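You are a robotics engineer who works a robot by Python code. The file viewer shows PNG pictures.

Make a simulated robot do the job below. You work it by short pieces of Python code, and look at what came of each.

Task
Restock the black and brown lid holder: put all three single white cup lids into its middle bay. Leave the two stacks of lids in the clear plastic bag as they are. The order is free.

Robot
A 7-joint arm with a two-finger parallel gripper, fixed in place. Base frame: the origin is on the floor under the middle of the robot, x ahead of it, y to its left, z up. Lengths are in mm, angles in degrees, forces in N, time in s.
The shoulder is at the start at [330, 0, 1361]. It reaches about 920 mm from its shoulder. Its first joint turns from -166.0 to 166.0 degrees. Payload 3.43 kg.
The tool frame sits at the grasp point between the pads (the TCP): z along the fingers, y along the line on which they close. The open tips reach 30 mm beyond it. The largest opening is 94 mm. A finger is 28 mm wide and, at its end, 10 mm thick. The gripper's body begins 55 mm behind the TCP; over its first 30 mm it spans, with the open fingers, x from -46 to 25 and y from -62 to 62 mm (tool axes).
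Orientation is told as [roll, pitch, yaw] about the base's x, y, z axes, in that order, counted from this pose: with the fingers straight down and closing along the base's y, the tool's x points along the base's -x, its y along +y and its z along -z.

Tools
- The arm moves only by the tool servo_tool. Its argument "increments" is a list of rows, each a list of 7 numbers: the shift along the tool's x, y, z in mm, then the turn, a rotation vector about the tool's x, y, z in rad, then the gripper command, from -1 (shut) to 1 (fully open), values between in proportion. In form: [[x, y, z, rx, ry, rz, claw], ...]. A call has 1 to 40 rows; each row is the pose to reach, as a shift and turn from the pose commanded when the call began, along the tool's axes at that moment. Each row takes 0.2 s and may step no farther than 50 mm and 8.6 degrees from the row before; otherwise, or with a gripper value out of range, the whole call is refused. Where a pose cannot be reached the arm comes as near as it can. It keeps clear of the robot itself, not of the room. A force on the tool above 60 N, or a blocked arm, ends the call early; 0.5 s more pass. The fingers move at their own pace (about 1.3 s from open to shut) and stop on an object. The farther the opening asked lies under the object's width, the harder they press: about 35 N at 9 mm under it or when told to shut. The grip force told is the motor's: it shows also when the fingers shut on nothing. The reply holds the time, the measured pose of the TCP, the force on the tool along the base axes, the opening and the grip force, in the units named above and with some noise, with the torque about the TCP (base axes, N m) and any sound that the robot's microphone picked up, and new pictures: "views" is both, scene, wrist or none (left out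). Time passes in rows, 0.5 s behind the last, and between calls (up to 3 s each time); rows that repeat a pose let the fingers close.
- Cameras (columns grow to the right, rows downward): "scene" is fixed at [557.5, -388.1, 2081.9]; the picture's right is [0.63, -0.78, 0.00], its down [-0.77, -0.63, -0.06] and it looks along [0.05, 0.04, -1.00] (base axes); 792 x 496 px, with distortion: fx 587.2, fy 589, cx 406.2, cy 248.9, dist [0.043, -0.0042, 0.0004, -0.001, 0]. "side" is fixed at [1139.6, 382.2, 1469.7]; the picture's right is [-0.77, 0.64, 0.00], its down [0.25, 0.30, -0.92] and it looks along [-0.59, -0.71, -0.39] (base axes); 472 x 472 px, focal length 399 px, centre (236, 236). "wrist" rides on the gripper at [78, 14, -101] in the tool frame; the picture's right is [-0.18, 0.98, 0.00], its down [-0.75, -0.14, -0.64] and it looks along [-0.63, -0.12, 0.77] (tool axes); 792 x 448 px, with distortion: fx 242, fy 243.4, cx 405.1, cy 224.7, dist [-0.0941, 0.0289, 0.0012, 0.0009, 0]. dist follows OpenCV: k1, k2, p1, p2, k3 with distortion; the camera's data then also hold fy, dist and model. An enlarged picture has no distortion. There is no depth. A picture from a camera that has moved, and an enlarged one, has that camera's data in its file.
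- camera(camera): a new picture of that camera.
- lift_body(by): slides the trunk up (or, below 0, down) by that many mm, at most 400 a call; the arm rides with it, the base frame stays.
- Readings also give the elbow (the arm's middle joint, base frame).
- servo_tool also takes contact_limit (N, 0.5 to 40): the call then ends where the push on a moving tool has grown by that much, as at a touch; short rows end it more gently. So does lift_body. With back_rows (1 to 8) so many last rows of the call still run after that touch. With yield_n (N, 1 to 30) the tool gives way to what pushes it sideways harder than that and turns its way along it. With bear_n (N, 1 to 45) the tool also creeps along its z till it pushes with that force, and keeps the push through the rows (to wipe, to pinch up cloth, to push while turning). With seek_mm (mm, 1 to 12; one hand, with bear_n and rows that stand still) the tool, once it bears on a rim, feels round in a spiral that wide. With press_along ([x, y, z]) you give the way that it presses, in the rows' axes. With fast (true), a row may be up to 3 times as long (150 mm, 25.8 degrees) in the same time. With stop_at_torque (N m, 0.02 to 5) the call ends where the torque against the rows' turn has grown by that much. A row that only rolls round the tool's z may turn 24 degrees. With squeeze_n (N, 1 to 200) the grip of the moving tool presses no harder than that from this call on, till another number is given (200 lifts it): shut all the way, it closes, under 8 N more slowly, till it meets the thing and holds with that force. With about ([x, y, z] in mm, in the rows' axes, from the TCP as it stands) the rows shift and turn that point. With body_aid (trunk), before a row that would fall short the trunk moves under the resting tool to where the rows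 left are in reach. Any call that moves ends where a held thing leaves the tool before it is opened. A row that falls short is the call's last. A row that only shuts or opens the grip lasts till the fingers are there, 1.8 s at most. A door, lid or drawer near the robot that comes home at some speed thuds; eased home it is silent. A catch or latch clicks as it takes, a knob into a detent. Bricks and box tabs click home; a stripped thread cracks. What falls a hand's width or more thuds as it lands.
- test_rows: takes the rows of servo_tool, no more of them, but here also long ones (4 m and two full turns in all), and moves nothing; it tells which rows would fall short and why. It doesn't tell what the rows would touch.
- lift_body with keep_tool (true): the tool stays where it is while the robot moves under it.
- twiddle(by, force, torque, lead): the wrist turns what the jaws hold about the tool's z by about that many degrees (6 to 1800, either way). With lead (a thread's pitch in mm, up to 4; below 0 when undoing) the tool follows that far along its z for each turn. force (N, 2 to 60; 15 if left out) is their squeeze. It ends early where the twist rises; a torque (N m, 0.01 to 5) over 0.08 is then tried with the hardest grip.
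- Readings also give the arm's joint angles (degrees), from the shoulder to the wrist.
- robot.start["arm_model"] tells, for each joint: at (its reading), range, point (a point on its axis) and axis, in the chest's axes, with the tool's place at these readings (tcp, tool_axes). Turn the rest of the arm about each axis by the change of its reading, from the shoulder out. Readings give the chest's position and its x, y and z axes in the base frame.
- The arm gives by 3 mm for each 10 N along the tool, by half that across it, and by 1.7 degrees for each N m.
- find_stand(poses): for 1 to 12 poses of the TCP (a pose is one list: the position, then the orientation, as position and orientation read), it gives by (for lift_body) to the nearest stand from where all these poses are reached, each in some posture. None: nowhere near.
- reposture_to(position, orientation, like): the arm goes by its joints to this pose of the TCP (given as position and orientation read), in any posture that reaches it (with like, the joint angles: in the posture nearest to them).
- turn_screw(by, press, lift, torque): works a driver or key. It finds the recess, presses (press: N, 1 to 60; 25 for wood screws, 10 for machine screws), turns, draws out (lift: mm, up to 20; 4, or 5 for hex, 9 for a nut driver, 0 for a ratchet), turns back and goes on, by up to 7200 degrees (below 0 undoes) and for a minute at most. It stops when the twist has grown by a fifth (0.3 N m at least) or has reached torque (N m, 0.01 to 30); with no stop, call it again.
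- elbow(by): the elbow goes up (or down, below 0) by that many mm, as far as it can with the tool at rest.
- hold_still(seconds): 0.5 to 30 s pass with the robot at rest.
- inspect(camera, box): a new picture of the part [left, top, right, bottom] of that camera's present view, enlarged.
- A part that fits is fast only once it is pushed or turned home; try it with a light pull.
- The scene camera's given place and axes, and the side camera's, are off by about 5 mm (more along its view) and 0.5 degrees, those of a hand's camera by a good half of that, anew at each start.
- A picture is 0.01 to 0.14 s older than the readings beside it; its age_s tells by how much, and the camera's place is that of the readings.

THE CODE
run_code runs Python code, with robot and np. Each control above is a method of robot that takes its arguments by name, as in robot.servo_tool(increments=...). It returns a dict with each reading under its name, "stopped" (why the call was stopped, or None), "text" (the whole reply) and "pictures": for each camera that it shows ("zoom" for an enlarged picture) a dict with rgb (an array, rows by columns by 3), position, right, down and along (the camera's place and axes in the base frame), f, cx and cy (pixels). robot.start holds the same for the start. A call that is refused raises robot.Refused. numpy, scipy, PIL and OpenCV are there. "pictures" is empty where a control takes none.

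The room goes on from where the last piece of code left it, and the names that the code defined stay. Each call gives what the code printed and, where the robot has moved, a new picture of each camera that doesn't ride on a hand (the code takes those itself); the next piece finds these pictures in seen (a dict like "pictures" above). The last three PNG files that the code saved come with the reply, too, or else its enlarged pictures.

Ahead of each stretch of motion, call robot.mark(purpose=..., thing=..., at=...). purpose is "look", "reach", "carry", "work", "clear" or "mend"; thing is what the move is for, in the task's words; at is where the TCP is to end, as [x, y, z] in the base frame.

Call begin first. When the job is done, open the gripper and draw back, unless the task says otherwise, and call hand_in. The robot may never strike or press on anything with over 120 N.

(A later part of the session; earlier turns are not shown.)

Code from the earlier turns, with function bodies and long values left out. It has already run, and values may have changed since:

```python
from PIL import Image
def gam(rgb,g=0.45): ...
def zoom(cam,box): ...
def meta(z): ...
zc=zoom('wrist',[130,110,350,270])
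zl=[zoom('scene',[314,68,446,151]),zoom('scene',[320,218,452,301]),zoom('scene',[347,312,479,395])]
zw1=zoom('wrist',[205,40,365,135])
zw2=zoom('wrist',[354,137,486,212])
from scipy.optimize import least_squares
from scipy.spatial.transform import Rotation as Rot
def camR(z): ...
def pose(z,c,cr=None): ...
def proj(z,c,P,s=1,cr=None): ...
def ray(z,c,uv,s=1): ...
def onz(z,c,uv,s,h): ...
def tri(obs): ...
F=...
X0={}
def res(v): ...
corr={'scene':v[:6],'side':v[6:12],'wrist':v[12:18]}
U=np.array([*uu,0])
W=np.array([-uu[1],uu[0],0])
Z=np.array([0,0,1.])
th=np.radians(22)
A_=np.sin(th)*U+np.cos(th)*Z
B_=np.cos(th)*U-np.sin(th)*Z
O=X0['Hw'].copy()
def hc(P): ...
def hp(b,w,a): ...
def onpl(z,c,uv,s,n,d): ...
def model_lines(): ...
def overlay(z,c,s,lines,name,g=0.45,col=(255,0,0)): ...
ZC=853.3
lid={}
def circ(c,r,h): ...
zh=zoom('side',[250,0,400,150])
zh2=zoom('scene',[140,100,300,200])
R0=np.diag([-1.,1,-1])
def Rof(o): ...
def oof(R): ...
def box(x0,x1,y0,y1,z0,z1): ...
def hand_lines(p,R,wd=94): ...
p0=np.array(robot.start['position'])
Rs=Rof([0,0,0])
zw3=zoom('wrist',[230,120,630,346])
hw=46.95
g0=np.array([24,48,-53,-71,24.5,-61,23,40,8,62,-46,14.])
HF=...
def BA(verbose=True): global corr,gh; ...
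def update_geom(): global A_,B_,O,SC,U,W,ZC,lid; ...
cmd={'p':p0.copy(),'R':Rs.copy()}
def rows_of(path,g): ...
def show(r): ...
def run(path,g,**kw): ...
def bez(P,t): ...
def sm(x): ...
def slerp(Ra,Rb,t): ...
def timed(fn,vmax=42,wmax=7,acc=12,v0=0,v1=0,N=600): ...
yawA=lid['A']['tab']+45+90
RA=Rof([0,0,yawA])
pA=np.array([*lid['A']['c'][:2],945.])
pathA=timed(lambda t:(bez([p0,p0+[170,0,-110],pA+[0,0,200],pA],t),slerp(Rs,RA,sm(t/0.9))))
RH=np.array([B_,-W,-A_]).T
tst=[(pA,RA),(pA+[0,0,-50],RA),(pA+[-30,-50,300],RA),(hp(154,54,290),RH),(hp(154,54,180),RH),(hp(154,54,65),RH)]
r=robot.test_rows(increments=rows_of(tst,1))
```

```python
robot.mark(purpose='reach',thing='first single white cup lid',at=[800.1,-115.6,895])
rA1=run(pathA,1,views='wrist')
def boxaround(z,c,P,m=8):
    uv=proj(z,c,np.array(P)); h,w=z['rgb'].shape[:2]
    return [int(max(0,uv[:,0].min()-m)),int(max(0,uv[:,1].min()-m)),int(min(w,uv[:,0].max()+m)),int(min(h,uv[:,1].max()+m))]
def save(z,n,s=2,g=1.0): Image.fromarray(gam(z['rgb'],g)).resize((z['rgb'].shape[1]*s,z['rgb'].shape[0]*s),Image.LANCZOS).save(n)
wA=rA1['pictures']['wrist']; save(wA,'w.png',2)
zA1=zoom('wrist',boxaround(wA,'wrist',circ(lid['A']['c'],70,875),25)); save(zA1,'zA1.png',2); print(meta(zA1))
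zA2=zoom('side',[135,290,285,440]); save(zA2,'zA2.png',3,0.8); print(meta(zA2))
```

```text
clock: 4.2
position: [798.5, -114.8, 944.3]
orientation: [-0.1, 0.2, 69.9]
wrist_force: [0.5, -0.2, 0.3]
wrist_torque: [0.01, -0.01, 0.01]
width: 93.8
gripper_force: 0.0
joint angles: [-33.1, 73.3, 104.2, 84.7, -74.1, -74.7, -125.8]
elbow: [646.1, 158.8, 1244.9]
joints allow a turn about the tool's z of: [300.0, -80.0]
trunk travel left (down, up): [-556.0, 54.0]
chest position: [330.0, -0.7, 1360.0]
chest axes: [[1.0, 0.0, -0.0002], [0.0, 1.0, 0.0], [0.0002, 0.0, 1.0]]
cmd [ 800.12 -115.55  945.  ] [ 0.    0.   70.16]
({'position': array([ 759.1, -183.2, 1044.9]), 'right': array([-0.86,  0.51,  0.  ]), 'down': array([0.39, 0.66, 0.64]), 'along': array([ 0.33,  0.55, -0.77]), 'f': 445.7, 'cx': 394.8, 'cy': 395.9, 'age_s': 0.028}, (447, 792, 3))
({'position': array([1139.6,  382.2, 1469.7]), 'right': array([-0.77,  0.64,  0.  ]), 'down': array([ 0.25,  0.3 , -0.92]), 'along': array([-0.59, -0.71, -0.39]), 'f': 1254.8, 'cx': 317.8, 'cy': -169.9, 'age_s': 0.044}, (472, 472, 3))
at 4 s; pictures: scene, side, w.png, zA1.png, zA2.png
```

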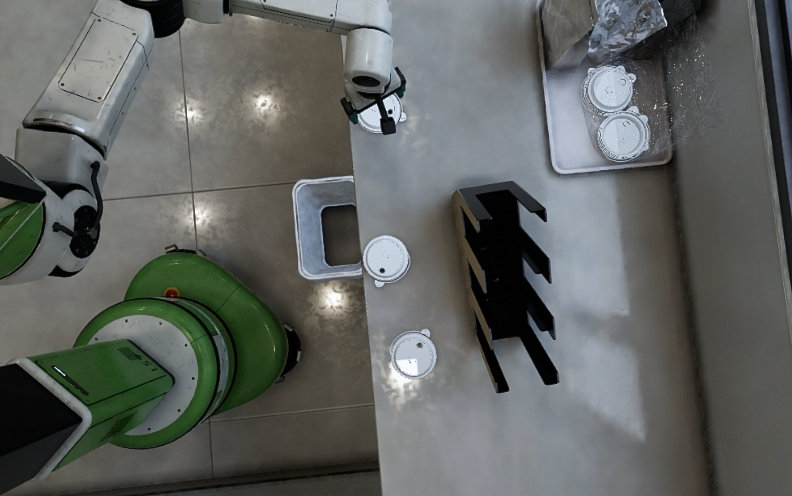

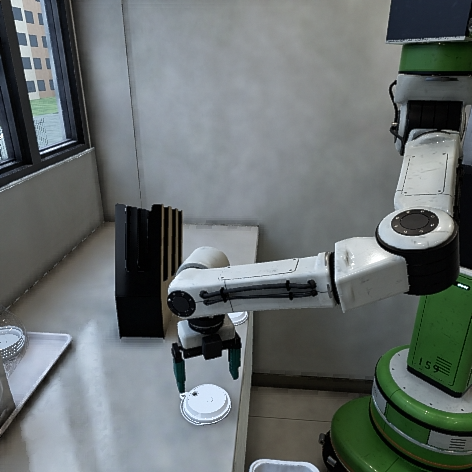

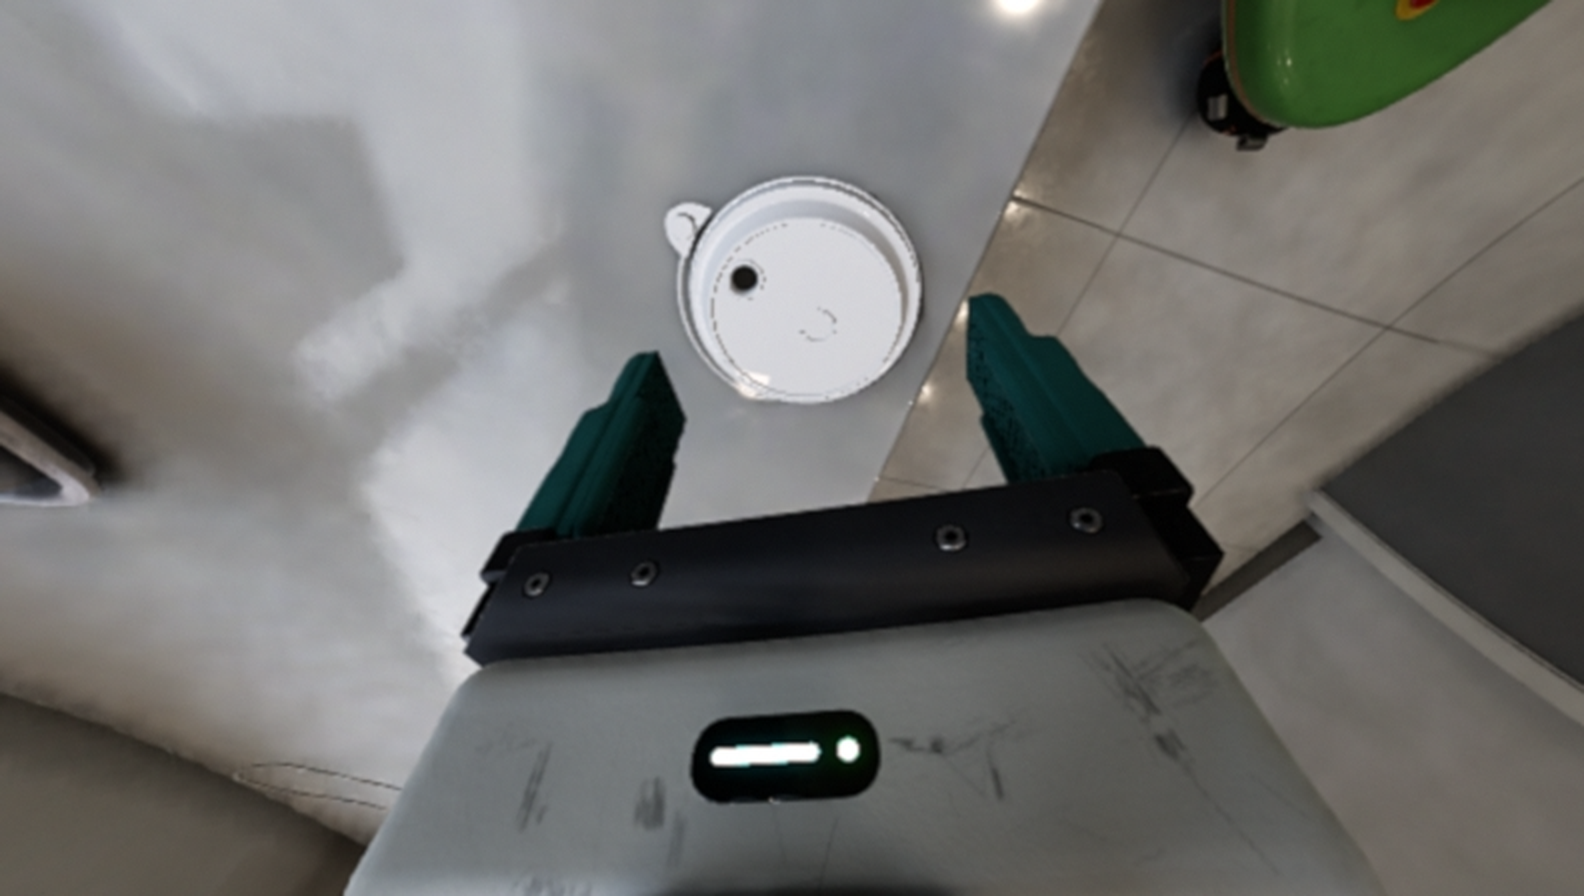

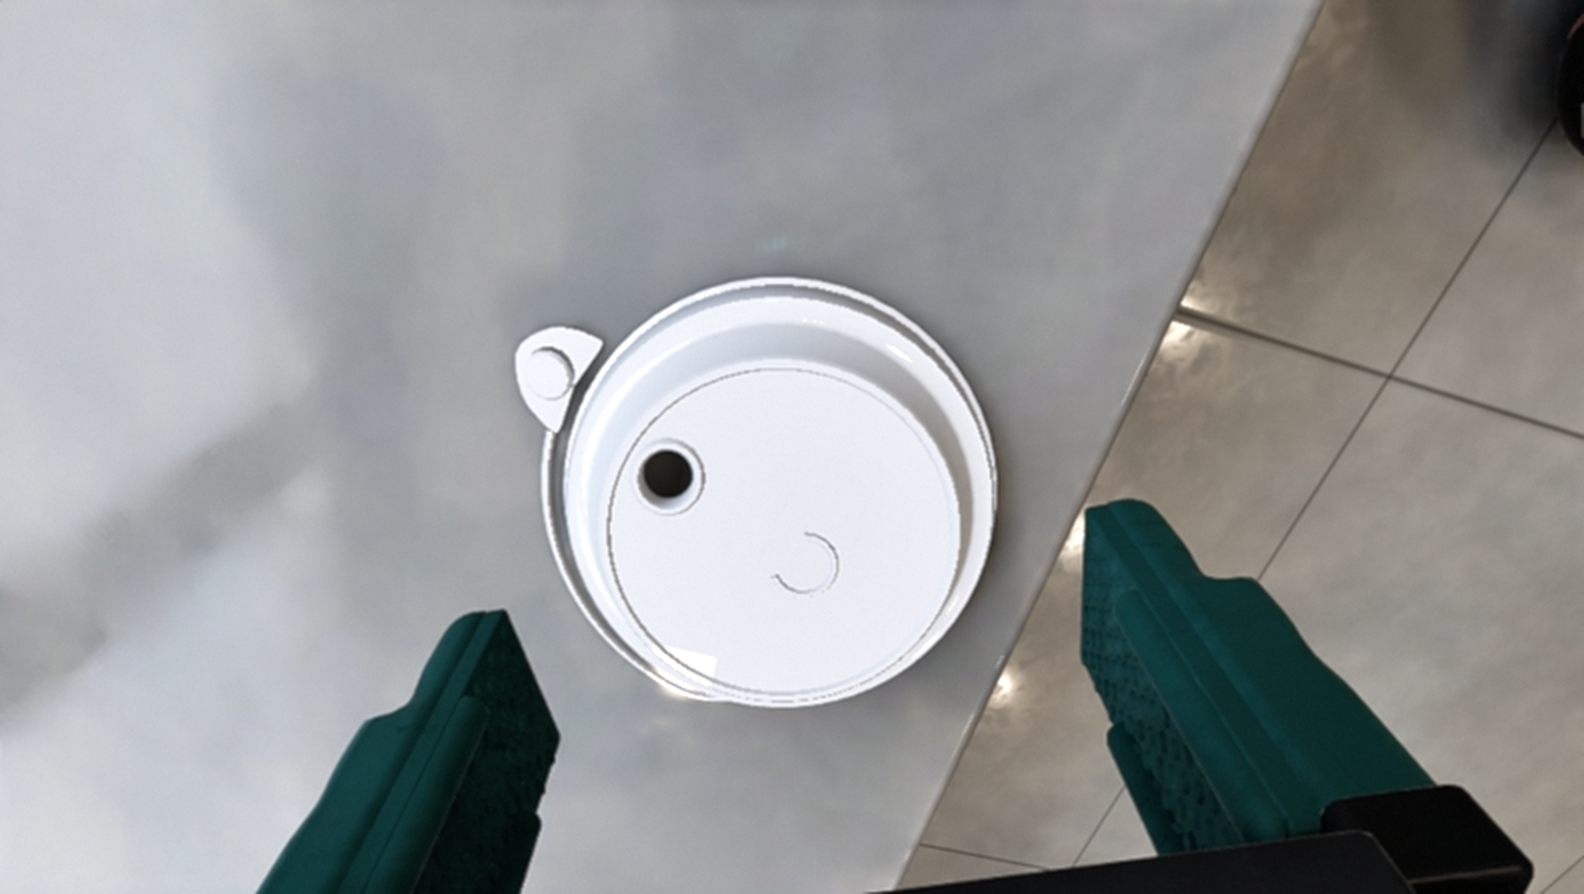

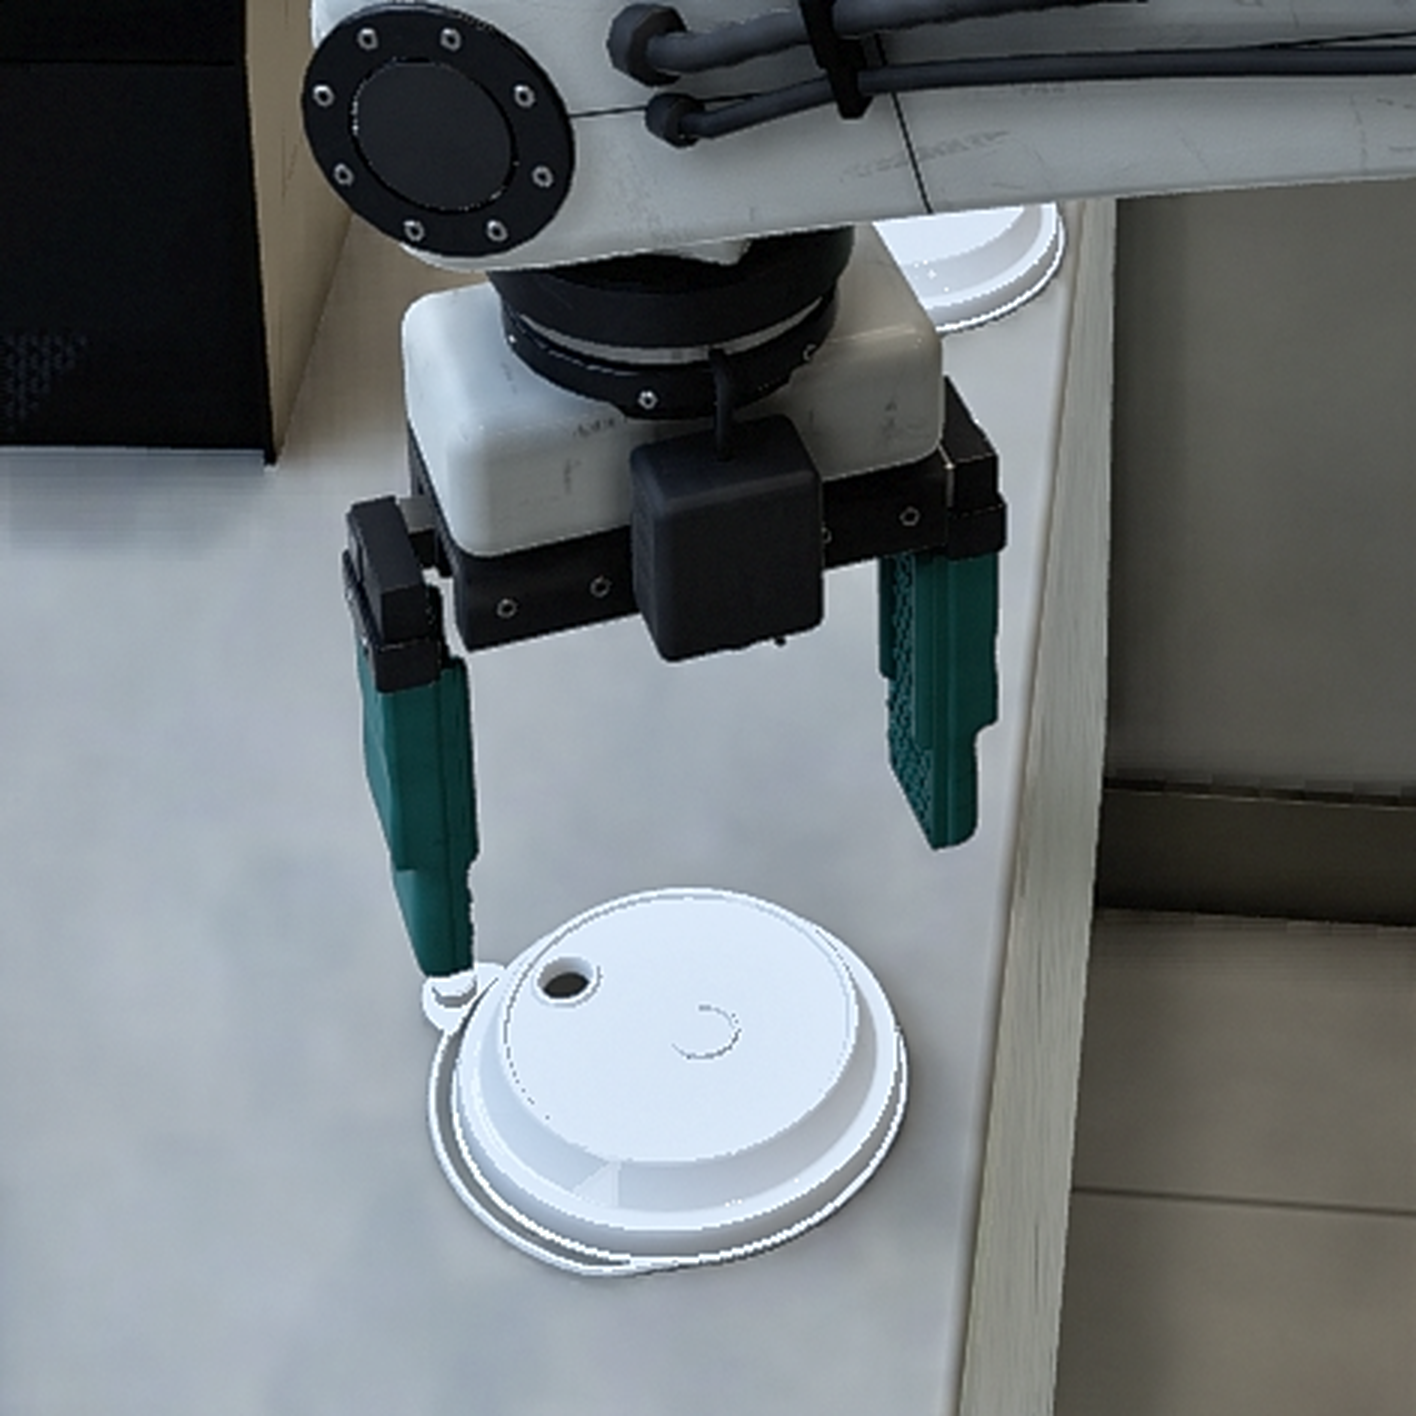

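```python
r=robot.camera(camera='wrist'); print(r['text']); print(meta(r['pictures']['wrist'])); print(meta(wA))
F['Ah'].append((zA1,'wrist',2,(670,477))); F['Ap'].append((zA1,'wrist',2,(548,375))); F['Ac'].append((zA1,'wrist',2,(805,563)))
poses=[(p0,Rs),(np.array(rA1['position']),Rof(rA1['orientation']))]
HFs=[HF,[(zA2,'side',3,(506,607),lambda g:(-g[4],-g[7],g[5])),(zA2,'side',3,(600,586),lambda g:(-g[4],-g[6],g[5])),(zA2,'side',3,(909,516),lambda g:(-g[4],g[7],g[5])),(zA2,'side',3,(469,651),lambda g:(-g[0],-g[1],g[2])),(zA2,'side',3,(934,850),lambda g:(-g[11],hw,30)),(zA2,'side',3,(889,765),lambda g:(g[11],hw,30)),(zA2,'side',3,(474,968),lambda g:(-g[11],-hw,30))]]
zA1['pi']=1
for z in (zc,zw1,zw2,zw3): z['pi']=0
def BA(verbose=True,extra=None):
    global corr,gh,dpose
    keys=list(F); n=len(poses); o=30+6*n
    for k in keys:
        if k not in X0: X0[k]=tri(F[k])[0]
    def res(v):
        cr={'scene':v[:6],'side':v[6:12],'wrist':v[12:18]}; g=v[18:30]; D=v[30:o].reshape(n,6)
        r=[v[:6]/[4,4,9,.4,.4,.4],v[6:12]/[4,4,9,.4,.4,.4],v[12:18]/[2.3,2.3,4,.25,.25,.25],(g-g0)/3,(D/[.3,.3,.3,.07,.07,.07]).ravel()]
        dR=[Rot.from_rotvec(np.radians(d[3:])).as_matrix() for d in D]
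        for j in range(n):
            p,R=poses[j]
            for z,c,s,uv,fn in HFs[j]:
                P=p+R@np.array(fn(g)) if c=='wrist' else p+D[j,:3]+dR[j]@R@np.array(fn(g))
                r.append((proj(z,c,P,s,cr)-uv)/3)
        for i,k in enumerate(keys):
            X=v[o+3*i:o+3+3*i]
            for z,c,s,uv in F[k]:
                Y=X
                if c=='wrist':
                    j=z['pi']; Y=poses[j][0]+dR[j].T@(X-poses[j][0]-D[j,:3])
                r.append((proj(z,c,Y,s,cr)-uv)/(2 if k[0] in 'ABC' else 4))
        P={k:v[o+3*i:o+3+3*i] for i,k in enumerate(keys)}
        for f in 'hpc': r.append(np.array([P['A'+f][2]-P['B'+f][2],P['C'+f][2]-P['B'+f][2]])/0.4)
        if extra: r.append(extra(P))
        return np.concatenate(r)
    sol=least_squares(res,np.concatenate([np.zeros(18),g0,np.zeros(6*n)]+[X0[k] for k in keys]))
    v=sol.x; corr={'scene':v[:6],'side':v[6:12],'wrist':v[12:18]}; gh=v[18:30]; dpose=v[30:o].reshape(n,6)
    C=np.sqrt(np.diag(np.linalg.inv(sol.jac.T@sol.jac)))
    print(sol.cost,'\n',v[:18].reshape(3,6),'\n',gh,'\n',dpose)
    for i,k in enumerate(keys):
        X0[k]=v[o+3*i:o+3+3*i]
        if verbose: print(k,X0[k],C[o+3*i:o+3+3*i],tri(F[k])[1])
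BA(); update_geom()
zq=zoom('scene',[260,0,480,140]); save(zq,'q1.png',2,0.8); print(meta(zq))
zq2=zoom('side',[150,190,380,420]); save(zq2,'q2.png',3,0.8); print(meta(zq2))
def lid_lines(c,R=np.eye(3)):
    # c = centre of the top ring
    return [circ((0,0),r*SC,h*SC)@R.T+c for r,h in ((47.3,-16.3),(45.5,-9.8),(41,-8.8),(37,0))]
overlay(zA1,'wrist',2,lid_lines(lid['A']['c'])+hand_lines(*poses[1])[:12],'o1.png',1.5)
```

```text
taken
({'position': array([ 759.1, -183.2, 1044.9]), 'right': array([-0.86,  0.51,  0.  ]), 'down': array([0.39, 0.66, 0.64]), 'along': array([ 0.33,  0.55, -0.77]), 'f': 242.0, 'cx': 405.1, 'cy': 224.7, 'fy': 243.4, 'dist': array([-0.09,  0.03,  0.  ,  0.  ,  0.  ]), 'model': 'radial', 'age_s': 0.028}, (448, 792, 3))
({'position': array([ 759.1, -183.2, 1044.9]), 'right': array([-0.86,  0.51,  0.  ]), 'down': array([0.39, 0.66, 0.64]), 'along': array([ 0.33,  0.55, -0.77]), 'f': 242.0, 'cx': 405.1, 'cy': 224.7, 'fy': 243.4, 'dist': array([-0.09,  0.03,  0.  ,  0.  ,  0.  ]), 'model': 'radial', 'age_s': 0.028}, (448, 792, 3))
30.879434224205387 
 [[-1.6  -3.49  0.64 -0.25  0.31 -0.36]
 [-2.4  -0.96  2.73  0.13  0.25  0.18]
 [-2.58  3.31 -3.67 -0.04  0.22  0.02]] 
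 [ 23.45  47.01 -54.88 -73.49  24.05 -63.52  21.53  39.22   7.48  63.3  -48.4   13.42] 
 [[-0.03  0.01 -0.23 -0.02  0.02  0.04]
 [ 0.01 -0.02  0.23  0.06  0.01 -0.03]]
Ah [ 814.38 -139.72  874.59] [0.4  0.41 0.56] [0.1, 0.2, 0.3, 0.2]
Ap [ 826.29 -165.25  862.83] [0.42 0.43 0.58] [0.2, 0.2, 0.2, 0.4]
Ac [ 800.47 -109.96  874.19] [0.4  0.41 0.55] [0.3, 0.1, 0.4, 0.3]
Bh [ 549.93 -336.91  874.56] [0.62 0.71 0.61] [0.1, 0.1, 0.1]
Bp [ 524.8  -349.05  863.06] [0.65 0.75 0.63] [0.4, 0.2, 0.5]
Bc [ 579.5  -322.75  874.24] [0.59 0.67 0.61] [0.1, 0.0, 0.2]
Ch [ 482.09 -493.25  874.55] [0.82 0.95 0.68] [0.1, 0.1, 0.2]
Cp [ 509.7  -487.29  862.91] [0.81 0.92 0.7 ] [0.1, 0.1, 0.1]
Cc [ 449.92 -499.98  874.1 ] [0.84 1.   0.69] [0.1, 0.2, 0.2]
Hn [ 762.52 -348.54  858.38] [0.81 0.98 1.1 ] [0.2, 0.4, 0.5]
Hf [ 568.83 -568.27  858.37] [1.43 2.17 1.73] [0.2, 0.2]
Hw [ 759.18 -352.4   975.24] [0.78 0.94 0.95] [0.0, 0.0]
Hwb [ 840.58 -424.55  975.13] [0.84 1.03 0.98] [0.3, 0.3]
T1a [ 654.96 -469.99 1145.73] [0.82 0.88 0.82] [0.2, 0.2, 0.2]
T2a [ 591.44 -542.13 1106.73] [0.93 1.02 0.92] [0.3, 0.3, 0.5]
T1b [ 629.39 -499.18 1130.68] [0.86 0.93 0.86] [0.3, 0.9, 1.0]
T2b [ 566.61 -570.49 1092.34] [0.97 1.09 0.97] [0.1, 0.8, 0.7]
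{'A': {'c': array([ 802.93, -115.86,  874.89]), 'tab': -64.68492817085242}, 'B': {'c': array([ 573.99, -325.53,  874.94]), 'tab': -154.4487609421447}, 'C': {'c': array([ 455.82, -498.75,  874.8 ]), 'tab': 12.007409757341867}} 0.9964849402183931 [ 759.18 -352.4   975.24] [-0.66 -0.75  0.  ]
({'position': array([ 557.5, -388.1, 2081.9]), 'right': array([ 0.63, -0.78,  0.  ]), 'down': array([-0.77, -0.63, -0.06]), 'along': array([ 0.05,  0.04, -1.  ]), 'f': 2115.8, 'cx': 525.2, 'cy': 887.7, 'age_s': 0.037}, (498, 792, 3))
({'position': array([1139.6,  382.2, 1469.7]), 'right': array([-0.77,  0.64,  0.  ]), 'down': array([ 0.25,  0.3 , -0.92]), 'along': array([-0.59, -0.71, -0.39]), 'f': 818.3, 'cx': 176.5, 'cy': 94.4, 'age_s': 0.044}, (472, 472, 3))
at 4 s; pictures: q1.png, q2.png, o1.png
```

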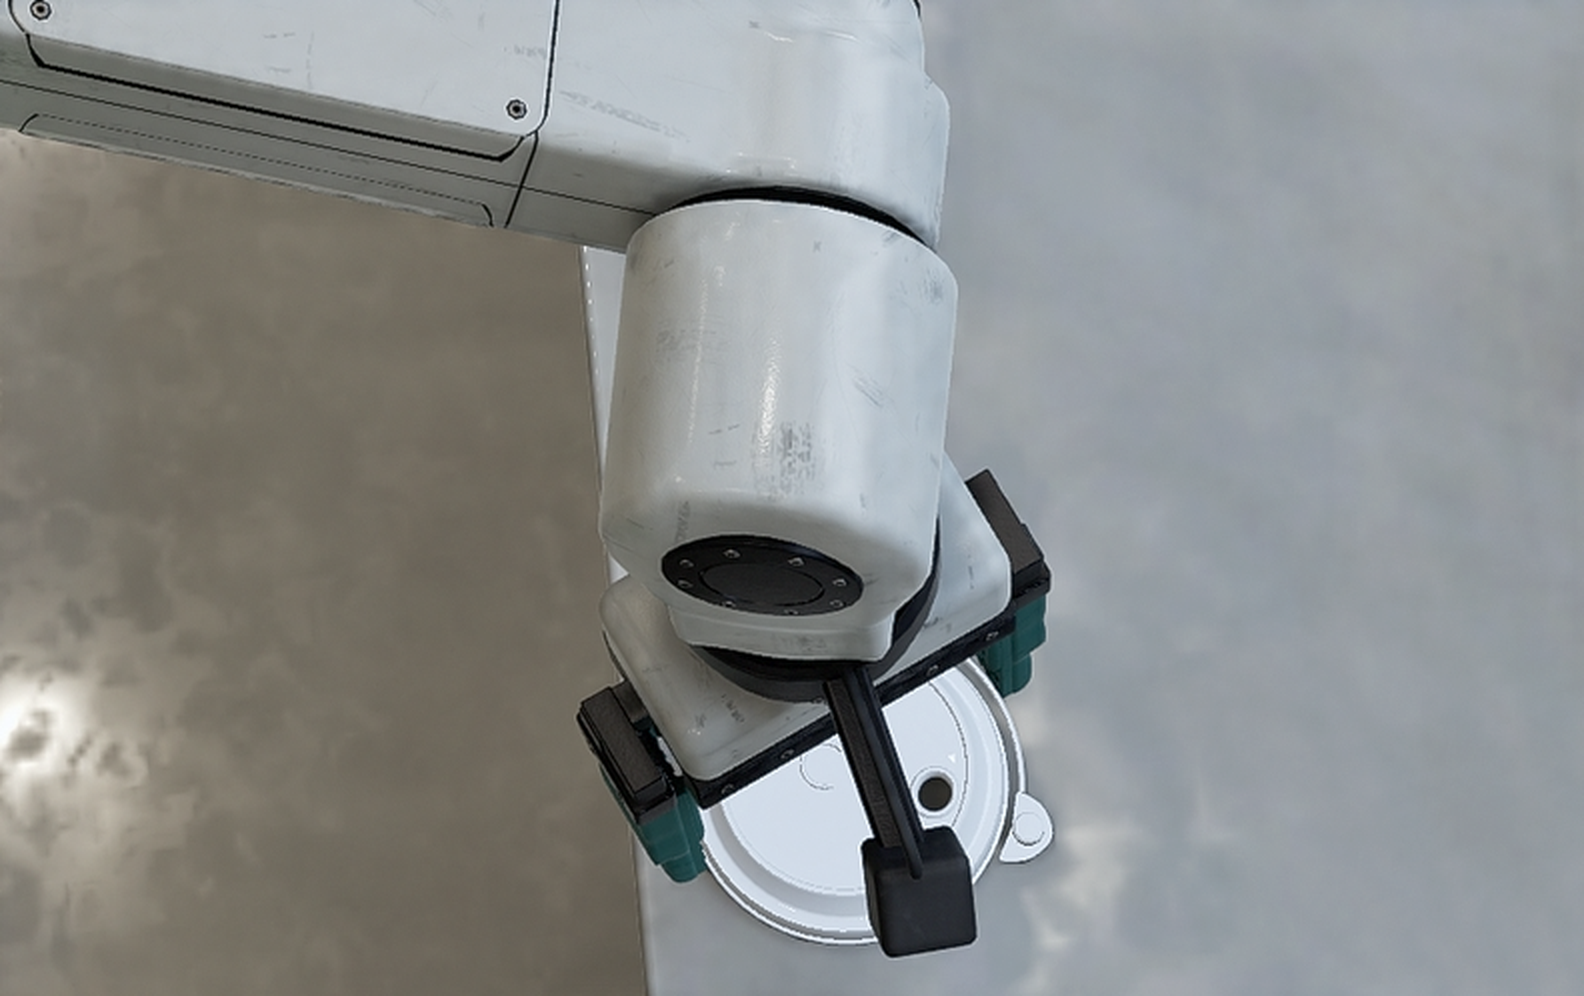

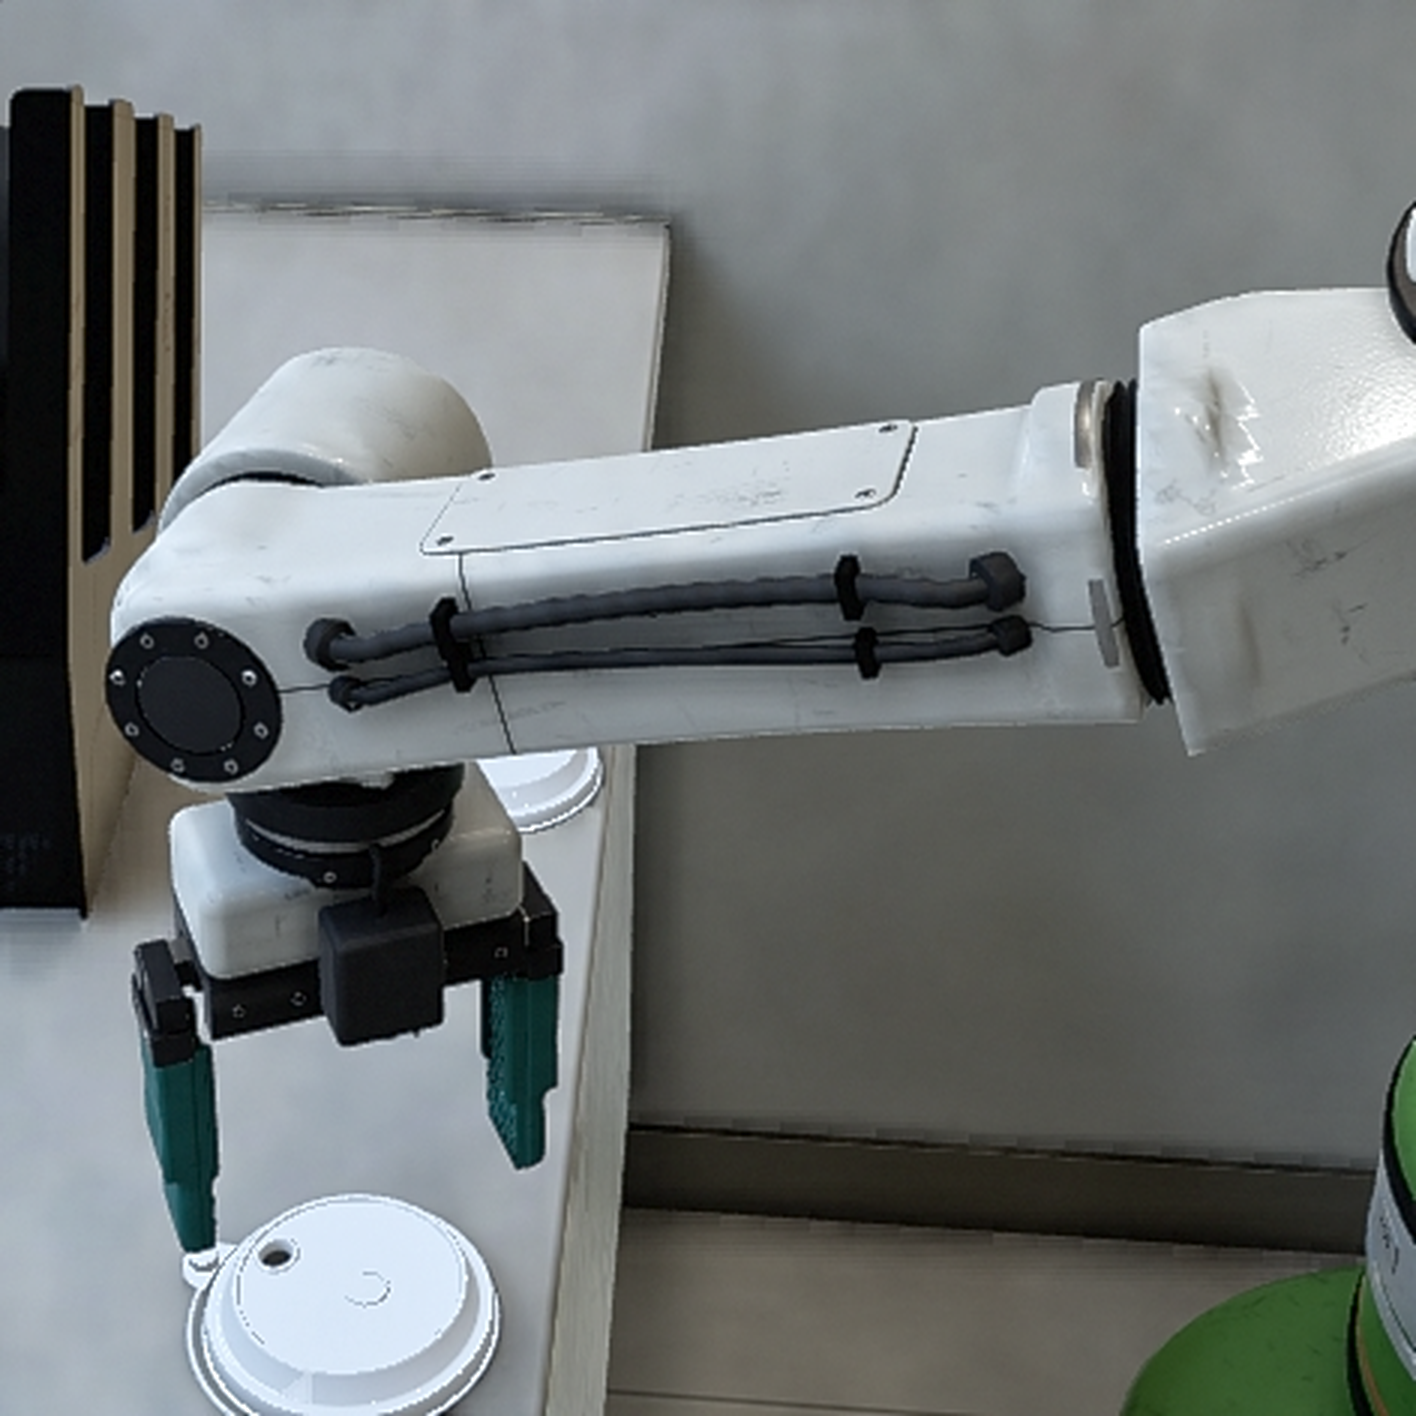

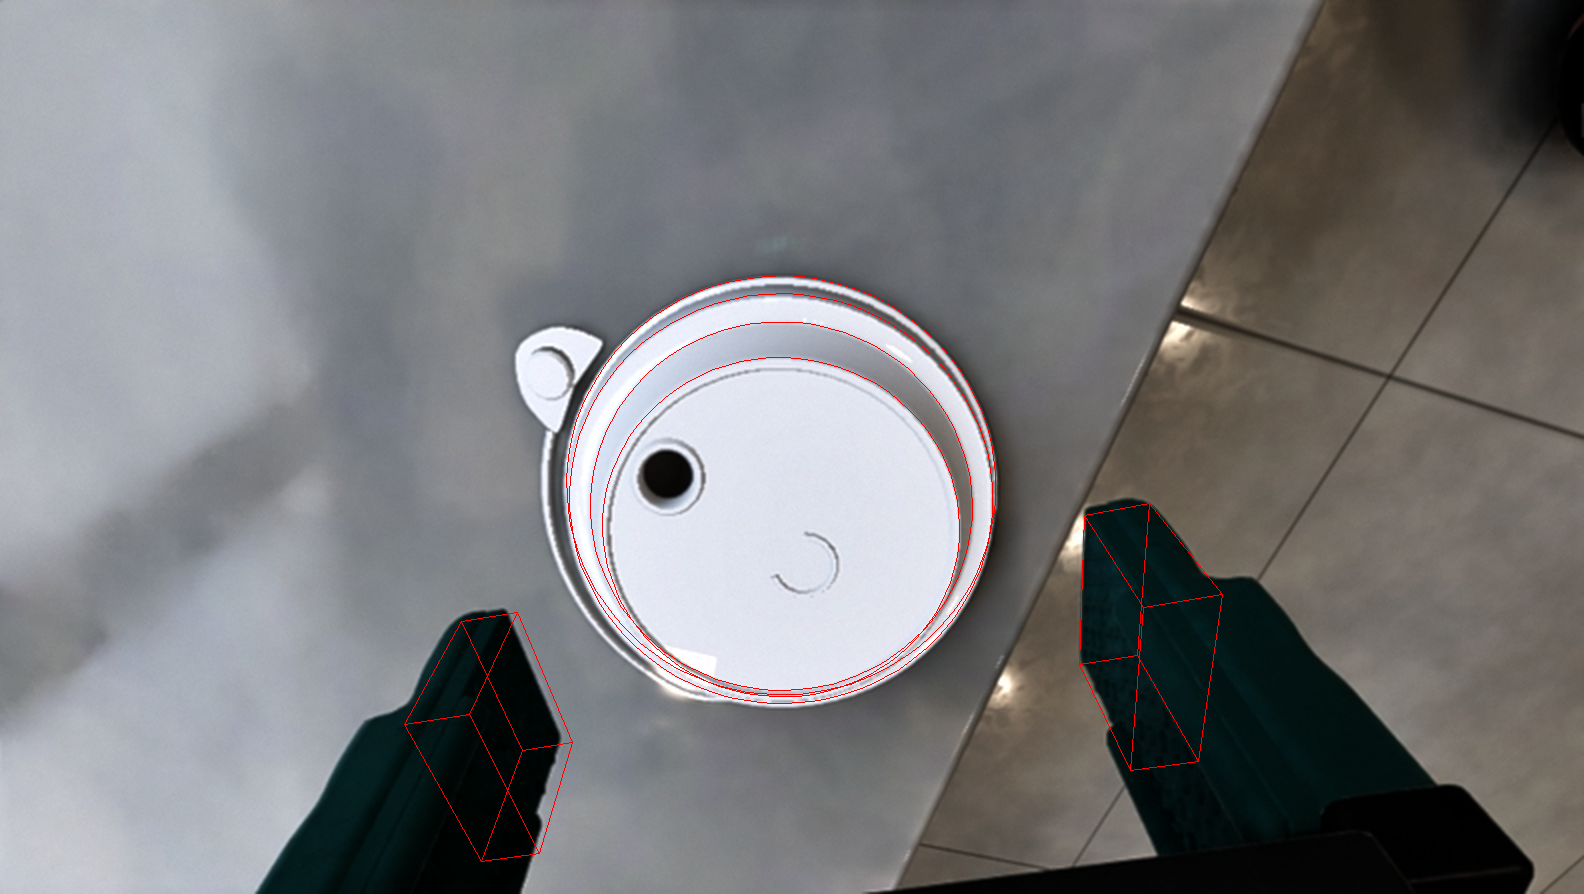

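```python
g0=np.array([24,48,-53,-71,24.5,-61,23,40,8,62,-46,14.,47,30])
def tipf(sx,sy): return lambda g:(sx*g[11],sy*g[12],g[13])
for i,(sx,sy) in enumerate([(1,-1),(-1,-1),(1,1),(-1,1),(-1,-1),(1,-1),(-1,1)]): HFs[0][i]=HFs[0][i][:4]+(tipf(sx,sy),)
for i,(sx,sy) in zip((4,5,6),[(-1,1),(1,1),(-1,-1)]): HFs[1][i]=HFs[1][i][:4]+(tipf(sx,sy),)
HFs[1]+=[(zq,'scene',2,(729,791),lambda g:(g[4],g[7],g[5])),(zq,'scene',2,(788,753),lambda g:(g[4],g[6],g[5])),(zq,'scene',2,(933,669),lambda g:(g[4],-g[6],g[5])),(zq,'scene',2,(992,635),lambda g:(g[4],-g[7],g[5]))]
def BA(verbose=True,extra=None):
    global corr,gh,dpose
    keys=list(F); n=len(poses); o=32+6*n
    for k in keys:
        if k not in X0: X0[k]=tri(F[k])[0]
    def res(v):
        cr={'scene':v[:6],'side':v[6:12],'wrist':v[12:18]}; g=v[18:32]; D=v[32:o].reshape(n,6)
        r=[v[:6]/[4,4,9,.4,.4,.4],v[6:12]/[4,4,9,.4,.4,.4],v[12:18]/[2.3,2.3,4,.25,.25,.25],(g-g0)/3,(D/[.3,.3,.3,.07,.07,.07]).ravel()]
        dR=[Rot.from_rotvec(np.radians(d[3:])).as_matrix() for d in D]
        for j in range(n):
            p,R=poses[j]
            for z,c,s,uv,fn in HFs[j]:
                P=p+R@np.array(fn(g)) if c=='wrist' else p+D[j,:3]+dR[j]@R@np.array(fn(g))
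                r.append((proj(z,c,P,s,cr)-uv)/3)
        for i,k in enumerate(keys):
            X=v[o+3*i:o+3+3*i]
            for z,c,s,uv in F[k]:
                Y=X
                if c=='wrist':
                    j=z['pi']; Y=poses[j][0]+dR[j].T@(X-poses[j][0]-D[j,:3])
                r.append((proj(z,c,Y,s,cr)-uv)/(2 if k[0] in 'ABC' else 4))
        P={k:v[o+3*i:o+3+3*i] for i,k in enumerate(keys)}
        for f in 'hpc': r.append(np.array([P['A'+f][2]-P['B'+f][2],P['C'+f][2]-P['B'+f][2]])/0.4)
        if extra: r.append(extra(P))
        return np.concatenate(r)
    sol=least_squares(res,np.concatenate([np.zeros(18),g0,np.zeros(6*n)]+[X0[k] for k in keys]))
    v=sol.x; corr={'scene':v[:6],'side':v[6:12],'wrist':v[12:18]}; gh=v[18:32]; dpose=v[32:o].reshape(n,6)
    C=np.sqrt(np.diag(np.linalg.inv(sol.jac.T@sol.jac)))
    print(sol.cost,'\n',v[:18].reshape(3,6),'\n',gh,'\n',dpose)
    for i,k in enumerate(keys):
        X0[k]=v[o+3*i:o+3+3*i]
        if verbose: print(k,X0[k],C[o+3*i:o+3+3*i],tri(F[k])[1])
BA(); update_geom()
pc,Rc=pose(zA1,'wrist'); print('cam in tool',poses[1][1].T@(pc-poses[1][0]))
print('lid in tool',poses[1][1].T@(lid['A']['c']-poses[1][0]-dpose[1,:3]))
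am=robot.start['arm_model']
def fk(q,chest=np.array([330,-0.7,1360.])):
    R=np.eye(3); t=np.zeros(3); pts=[]; axs=[]
    for i in range(7):
        p=np.array(am['point'][i]); a=np.array(am['axis'][i]); a=a/np.linalg.norm(a)
        pts.append(R@p+t+chest); axs.append(R@a)
        Ri=Rot.from_rotvec(a*np.radians(q[i]-am['at'][i])).as_matrix()
        t=t+R@(p-Ri@p); R=R@Ri
    return R@np.array(am['tcp'])+t+chest,R@np.array(am['tool_axes']).T,np.array(pts),np.array(axs)
p,R,pts,axs=fk(rA1['joint angles']); print(p,oof(R),'\n',pts,'\n',axs)
def wrist_lines(q):
    p,R,pts,axs=fk(q); wc=pts[5]; a6=axs[5]; a5=axs[4]; n=np.cross(a5,a6)
    M=np.array([a5,n,a6]).T
    L=[circ((0,0),36,h)@M.T+wc for h in (-35,35)]
    for sg in (1,-1): L+=[np.array(l,float)@M.T+wc for l in box(-200,0,-33,33,sg*36,sg*85)]
    L+=[circ((0,0),36,h)@R.T+p for h in (-135,-115)]
    return L
overlay(zq,'scene',2,wrist_lines(rA1['joint angles']),'o1.png',0.8); overlay(zq2,'side',3,wrist_lines(rA1['joint angles']),'o2.png',0.8)
```

```text
24.200998815833096 
 [[-1.25 -3.38  1.66 -0.25  0.3  -0.42]
 [-2.13  1.22  2.81  0.13  0.23  0.16]
 [-2.73  1.6  -2.3  -0.08  0.29  0.01]] 
 [ 23.66  47.12 -52.65 -71.29  24.59 -61.43  21.53  39.21   7.49  63.32 -46.19  13.51  47.9   32.76] 
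 [[-0.17  0.08 -0.08 -0.05  0.04  0.02]
 [ 0.15 -0.09  0.08  0.11  0.01  0.  ]]
Ah [ 814.54 -139.57  871.83] [0.39 0.41 1.32] [0.0, 0.2, 0.6, 0.6]
Ap [ 826.48 -165.14  860.06] [0.41 0.42 1.34] [0.3, 0.3, 0.2, 0.6]
Ac [ 800.6  -109.76  871.45] [0.39 0.4  1.32] [0.4, 0.0, 0.8, 0.7]
Bh [ 549.9  -337.12  871.8 ] [0.6  0.7  1.35] [0.3, 0.1, 0.4]
Bp [ 524.74 -349.29  860.28] [0.63 0.75 1.37] [0.6, 0.3, 0.7]
Bc [ 579.5  -322.92  871.49] [0.57 0.67 1.35] [0.4, 0.1, 0.4]
Ch [ 482.07 -493.72  871.77] [0.79 0.95 1.39] [0.1, 0.1, 0.2]
Cp [ 509.72 -487.72  860.11] [0.78 0.92 1.4 ] [0.2, 0.1, 0.2]
Cc [ 449.86 -500.48  871.32] [0.81 1.   1.39] [0.2, 0.2, 0.3]
Hn [ 762.77 -348.57  855.65] [0.8  0.97 1.63] [0.4, 0.4, 0.6]
Hf [ 568.95 -568.77  855.53] [1.41 2.18 2.12] [0.2, 0.2]
Hw [ 759.46 -352.44  972.64] [0.77 0.93 1.52] [0.0, 0.0]
Hwb [ 841.   -424.59  972.53] [0.82 1.02 1.54] [0.3, 0.3]
T1a [ 655.19 -470.32 1143.26] [0.8  0.88 1.43] [0.3, 0.3, 0.3]
T2a [ 591.61 -542.62 1104.19] [0.91 1.02 1.5 ] [0.4, 0.4, 0.7]
T1b [ 629.59 -499.57 1128.18] [0.84 0.93 1.45] [0.3, 0.9, 1.1]
T2b [ 566.76 -571.04 1089.79] [0.95 1.09 1.53] [0.2, 0.8, 0.8]
{'A': {'c': array([ 803.04, -115.52,  872.15]), 'tab': -64.7120775658886}, 'B': {'c': array([ 573.97, -325.68,  872.19]), 'tab': -154.3792462079152}, 'C': {'c': array([ 455.78, -499.26,  872.02]), 'tab': 12.071186967927463}} 0.9974914657112217 [ 759.46 -352.44  972.64] [-0.66 -0.75  0.  ]
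cam in tool [  78.87   10.67 -103.14]
lid in tool [-1.16 -4.22 72.24]
[ 798.97 -115.75  944.4 ] [-0.17  0.1  69.98] 
 [[ 329.7    -0.8  1460.3 ]
 [ 329.8    -0.8  1360.3 ]
 [ 419.09   57.46 1328.33]
 [ 645.09  161.44 1244.95]
 [ 730.63   99.8  1207.65]
 [ 798.53 -115.15 1149.4 ]
 [ 798.68 -115.35 1079.4 ]] 
 [[ 0.    0.   -1.  ]
 [ 0.55 -0.84  0.  ]
 [ 0.8   0.52 -0.29]
 [-0.37  0.05 -0.93]
 [ 0.54 -0.8  -0.26]
 [-0.83 -0.56 -0.  ]
 [ 0.   -0.   -1.  ]]
at 4 s; pictures: o1.png, o2.png
```

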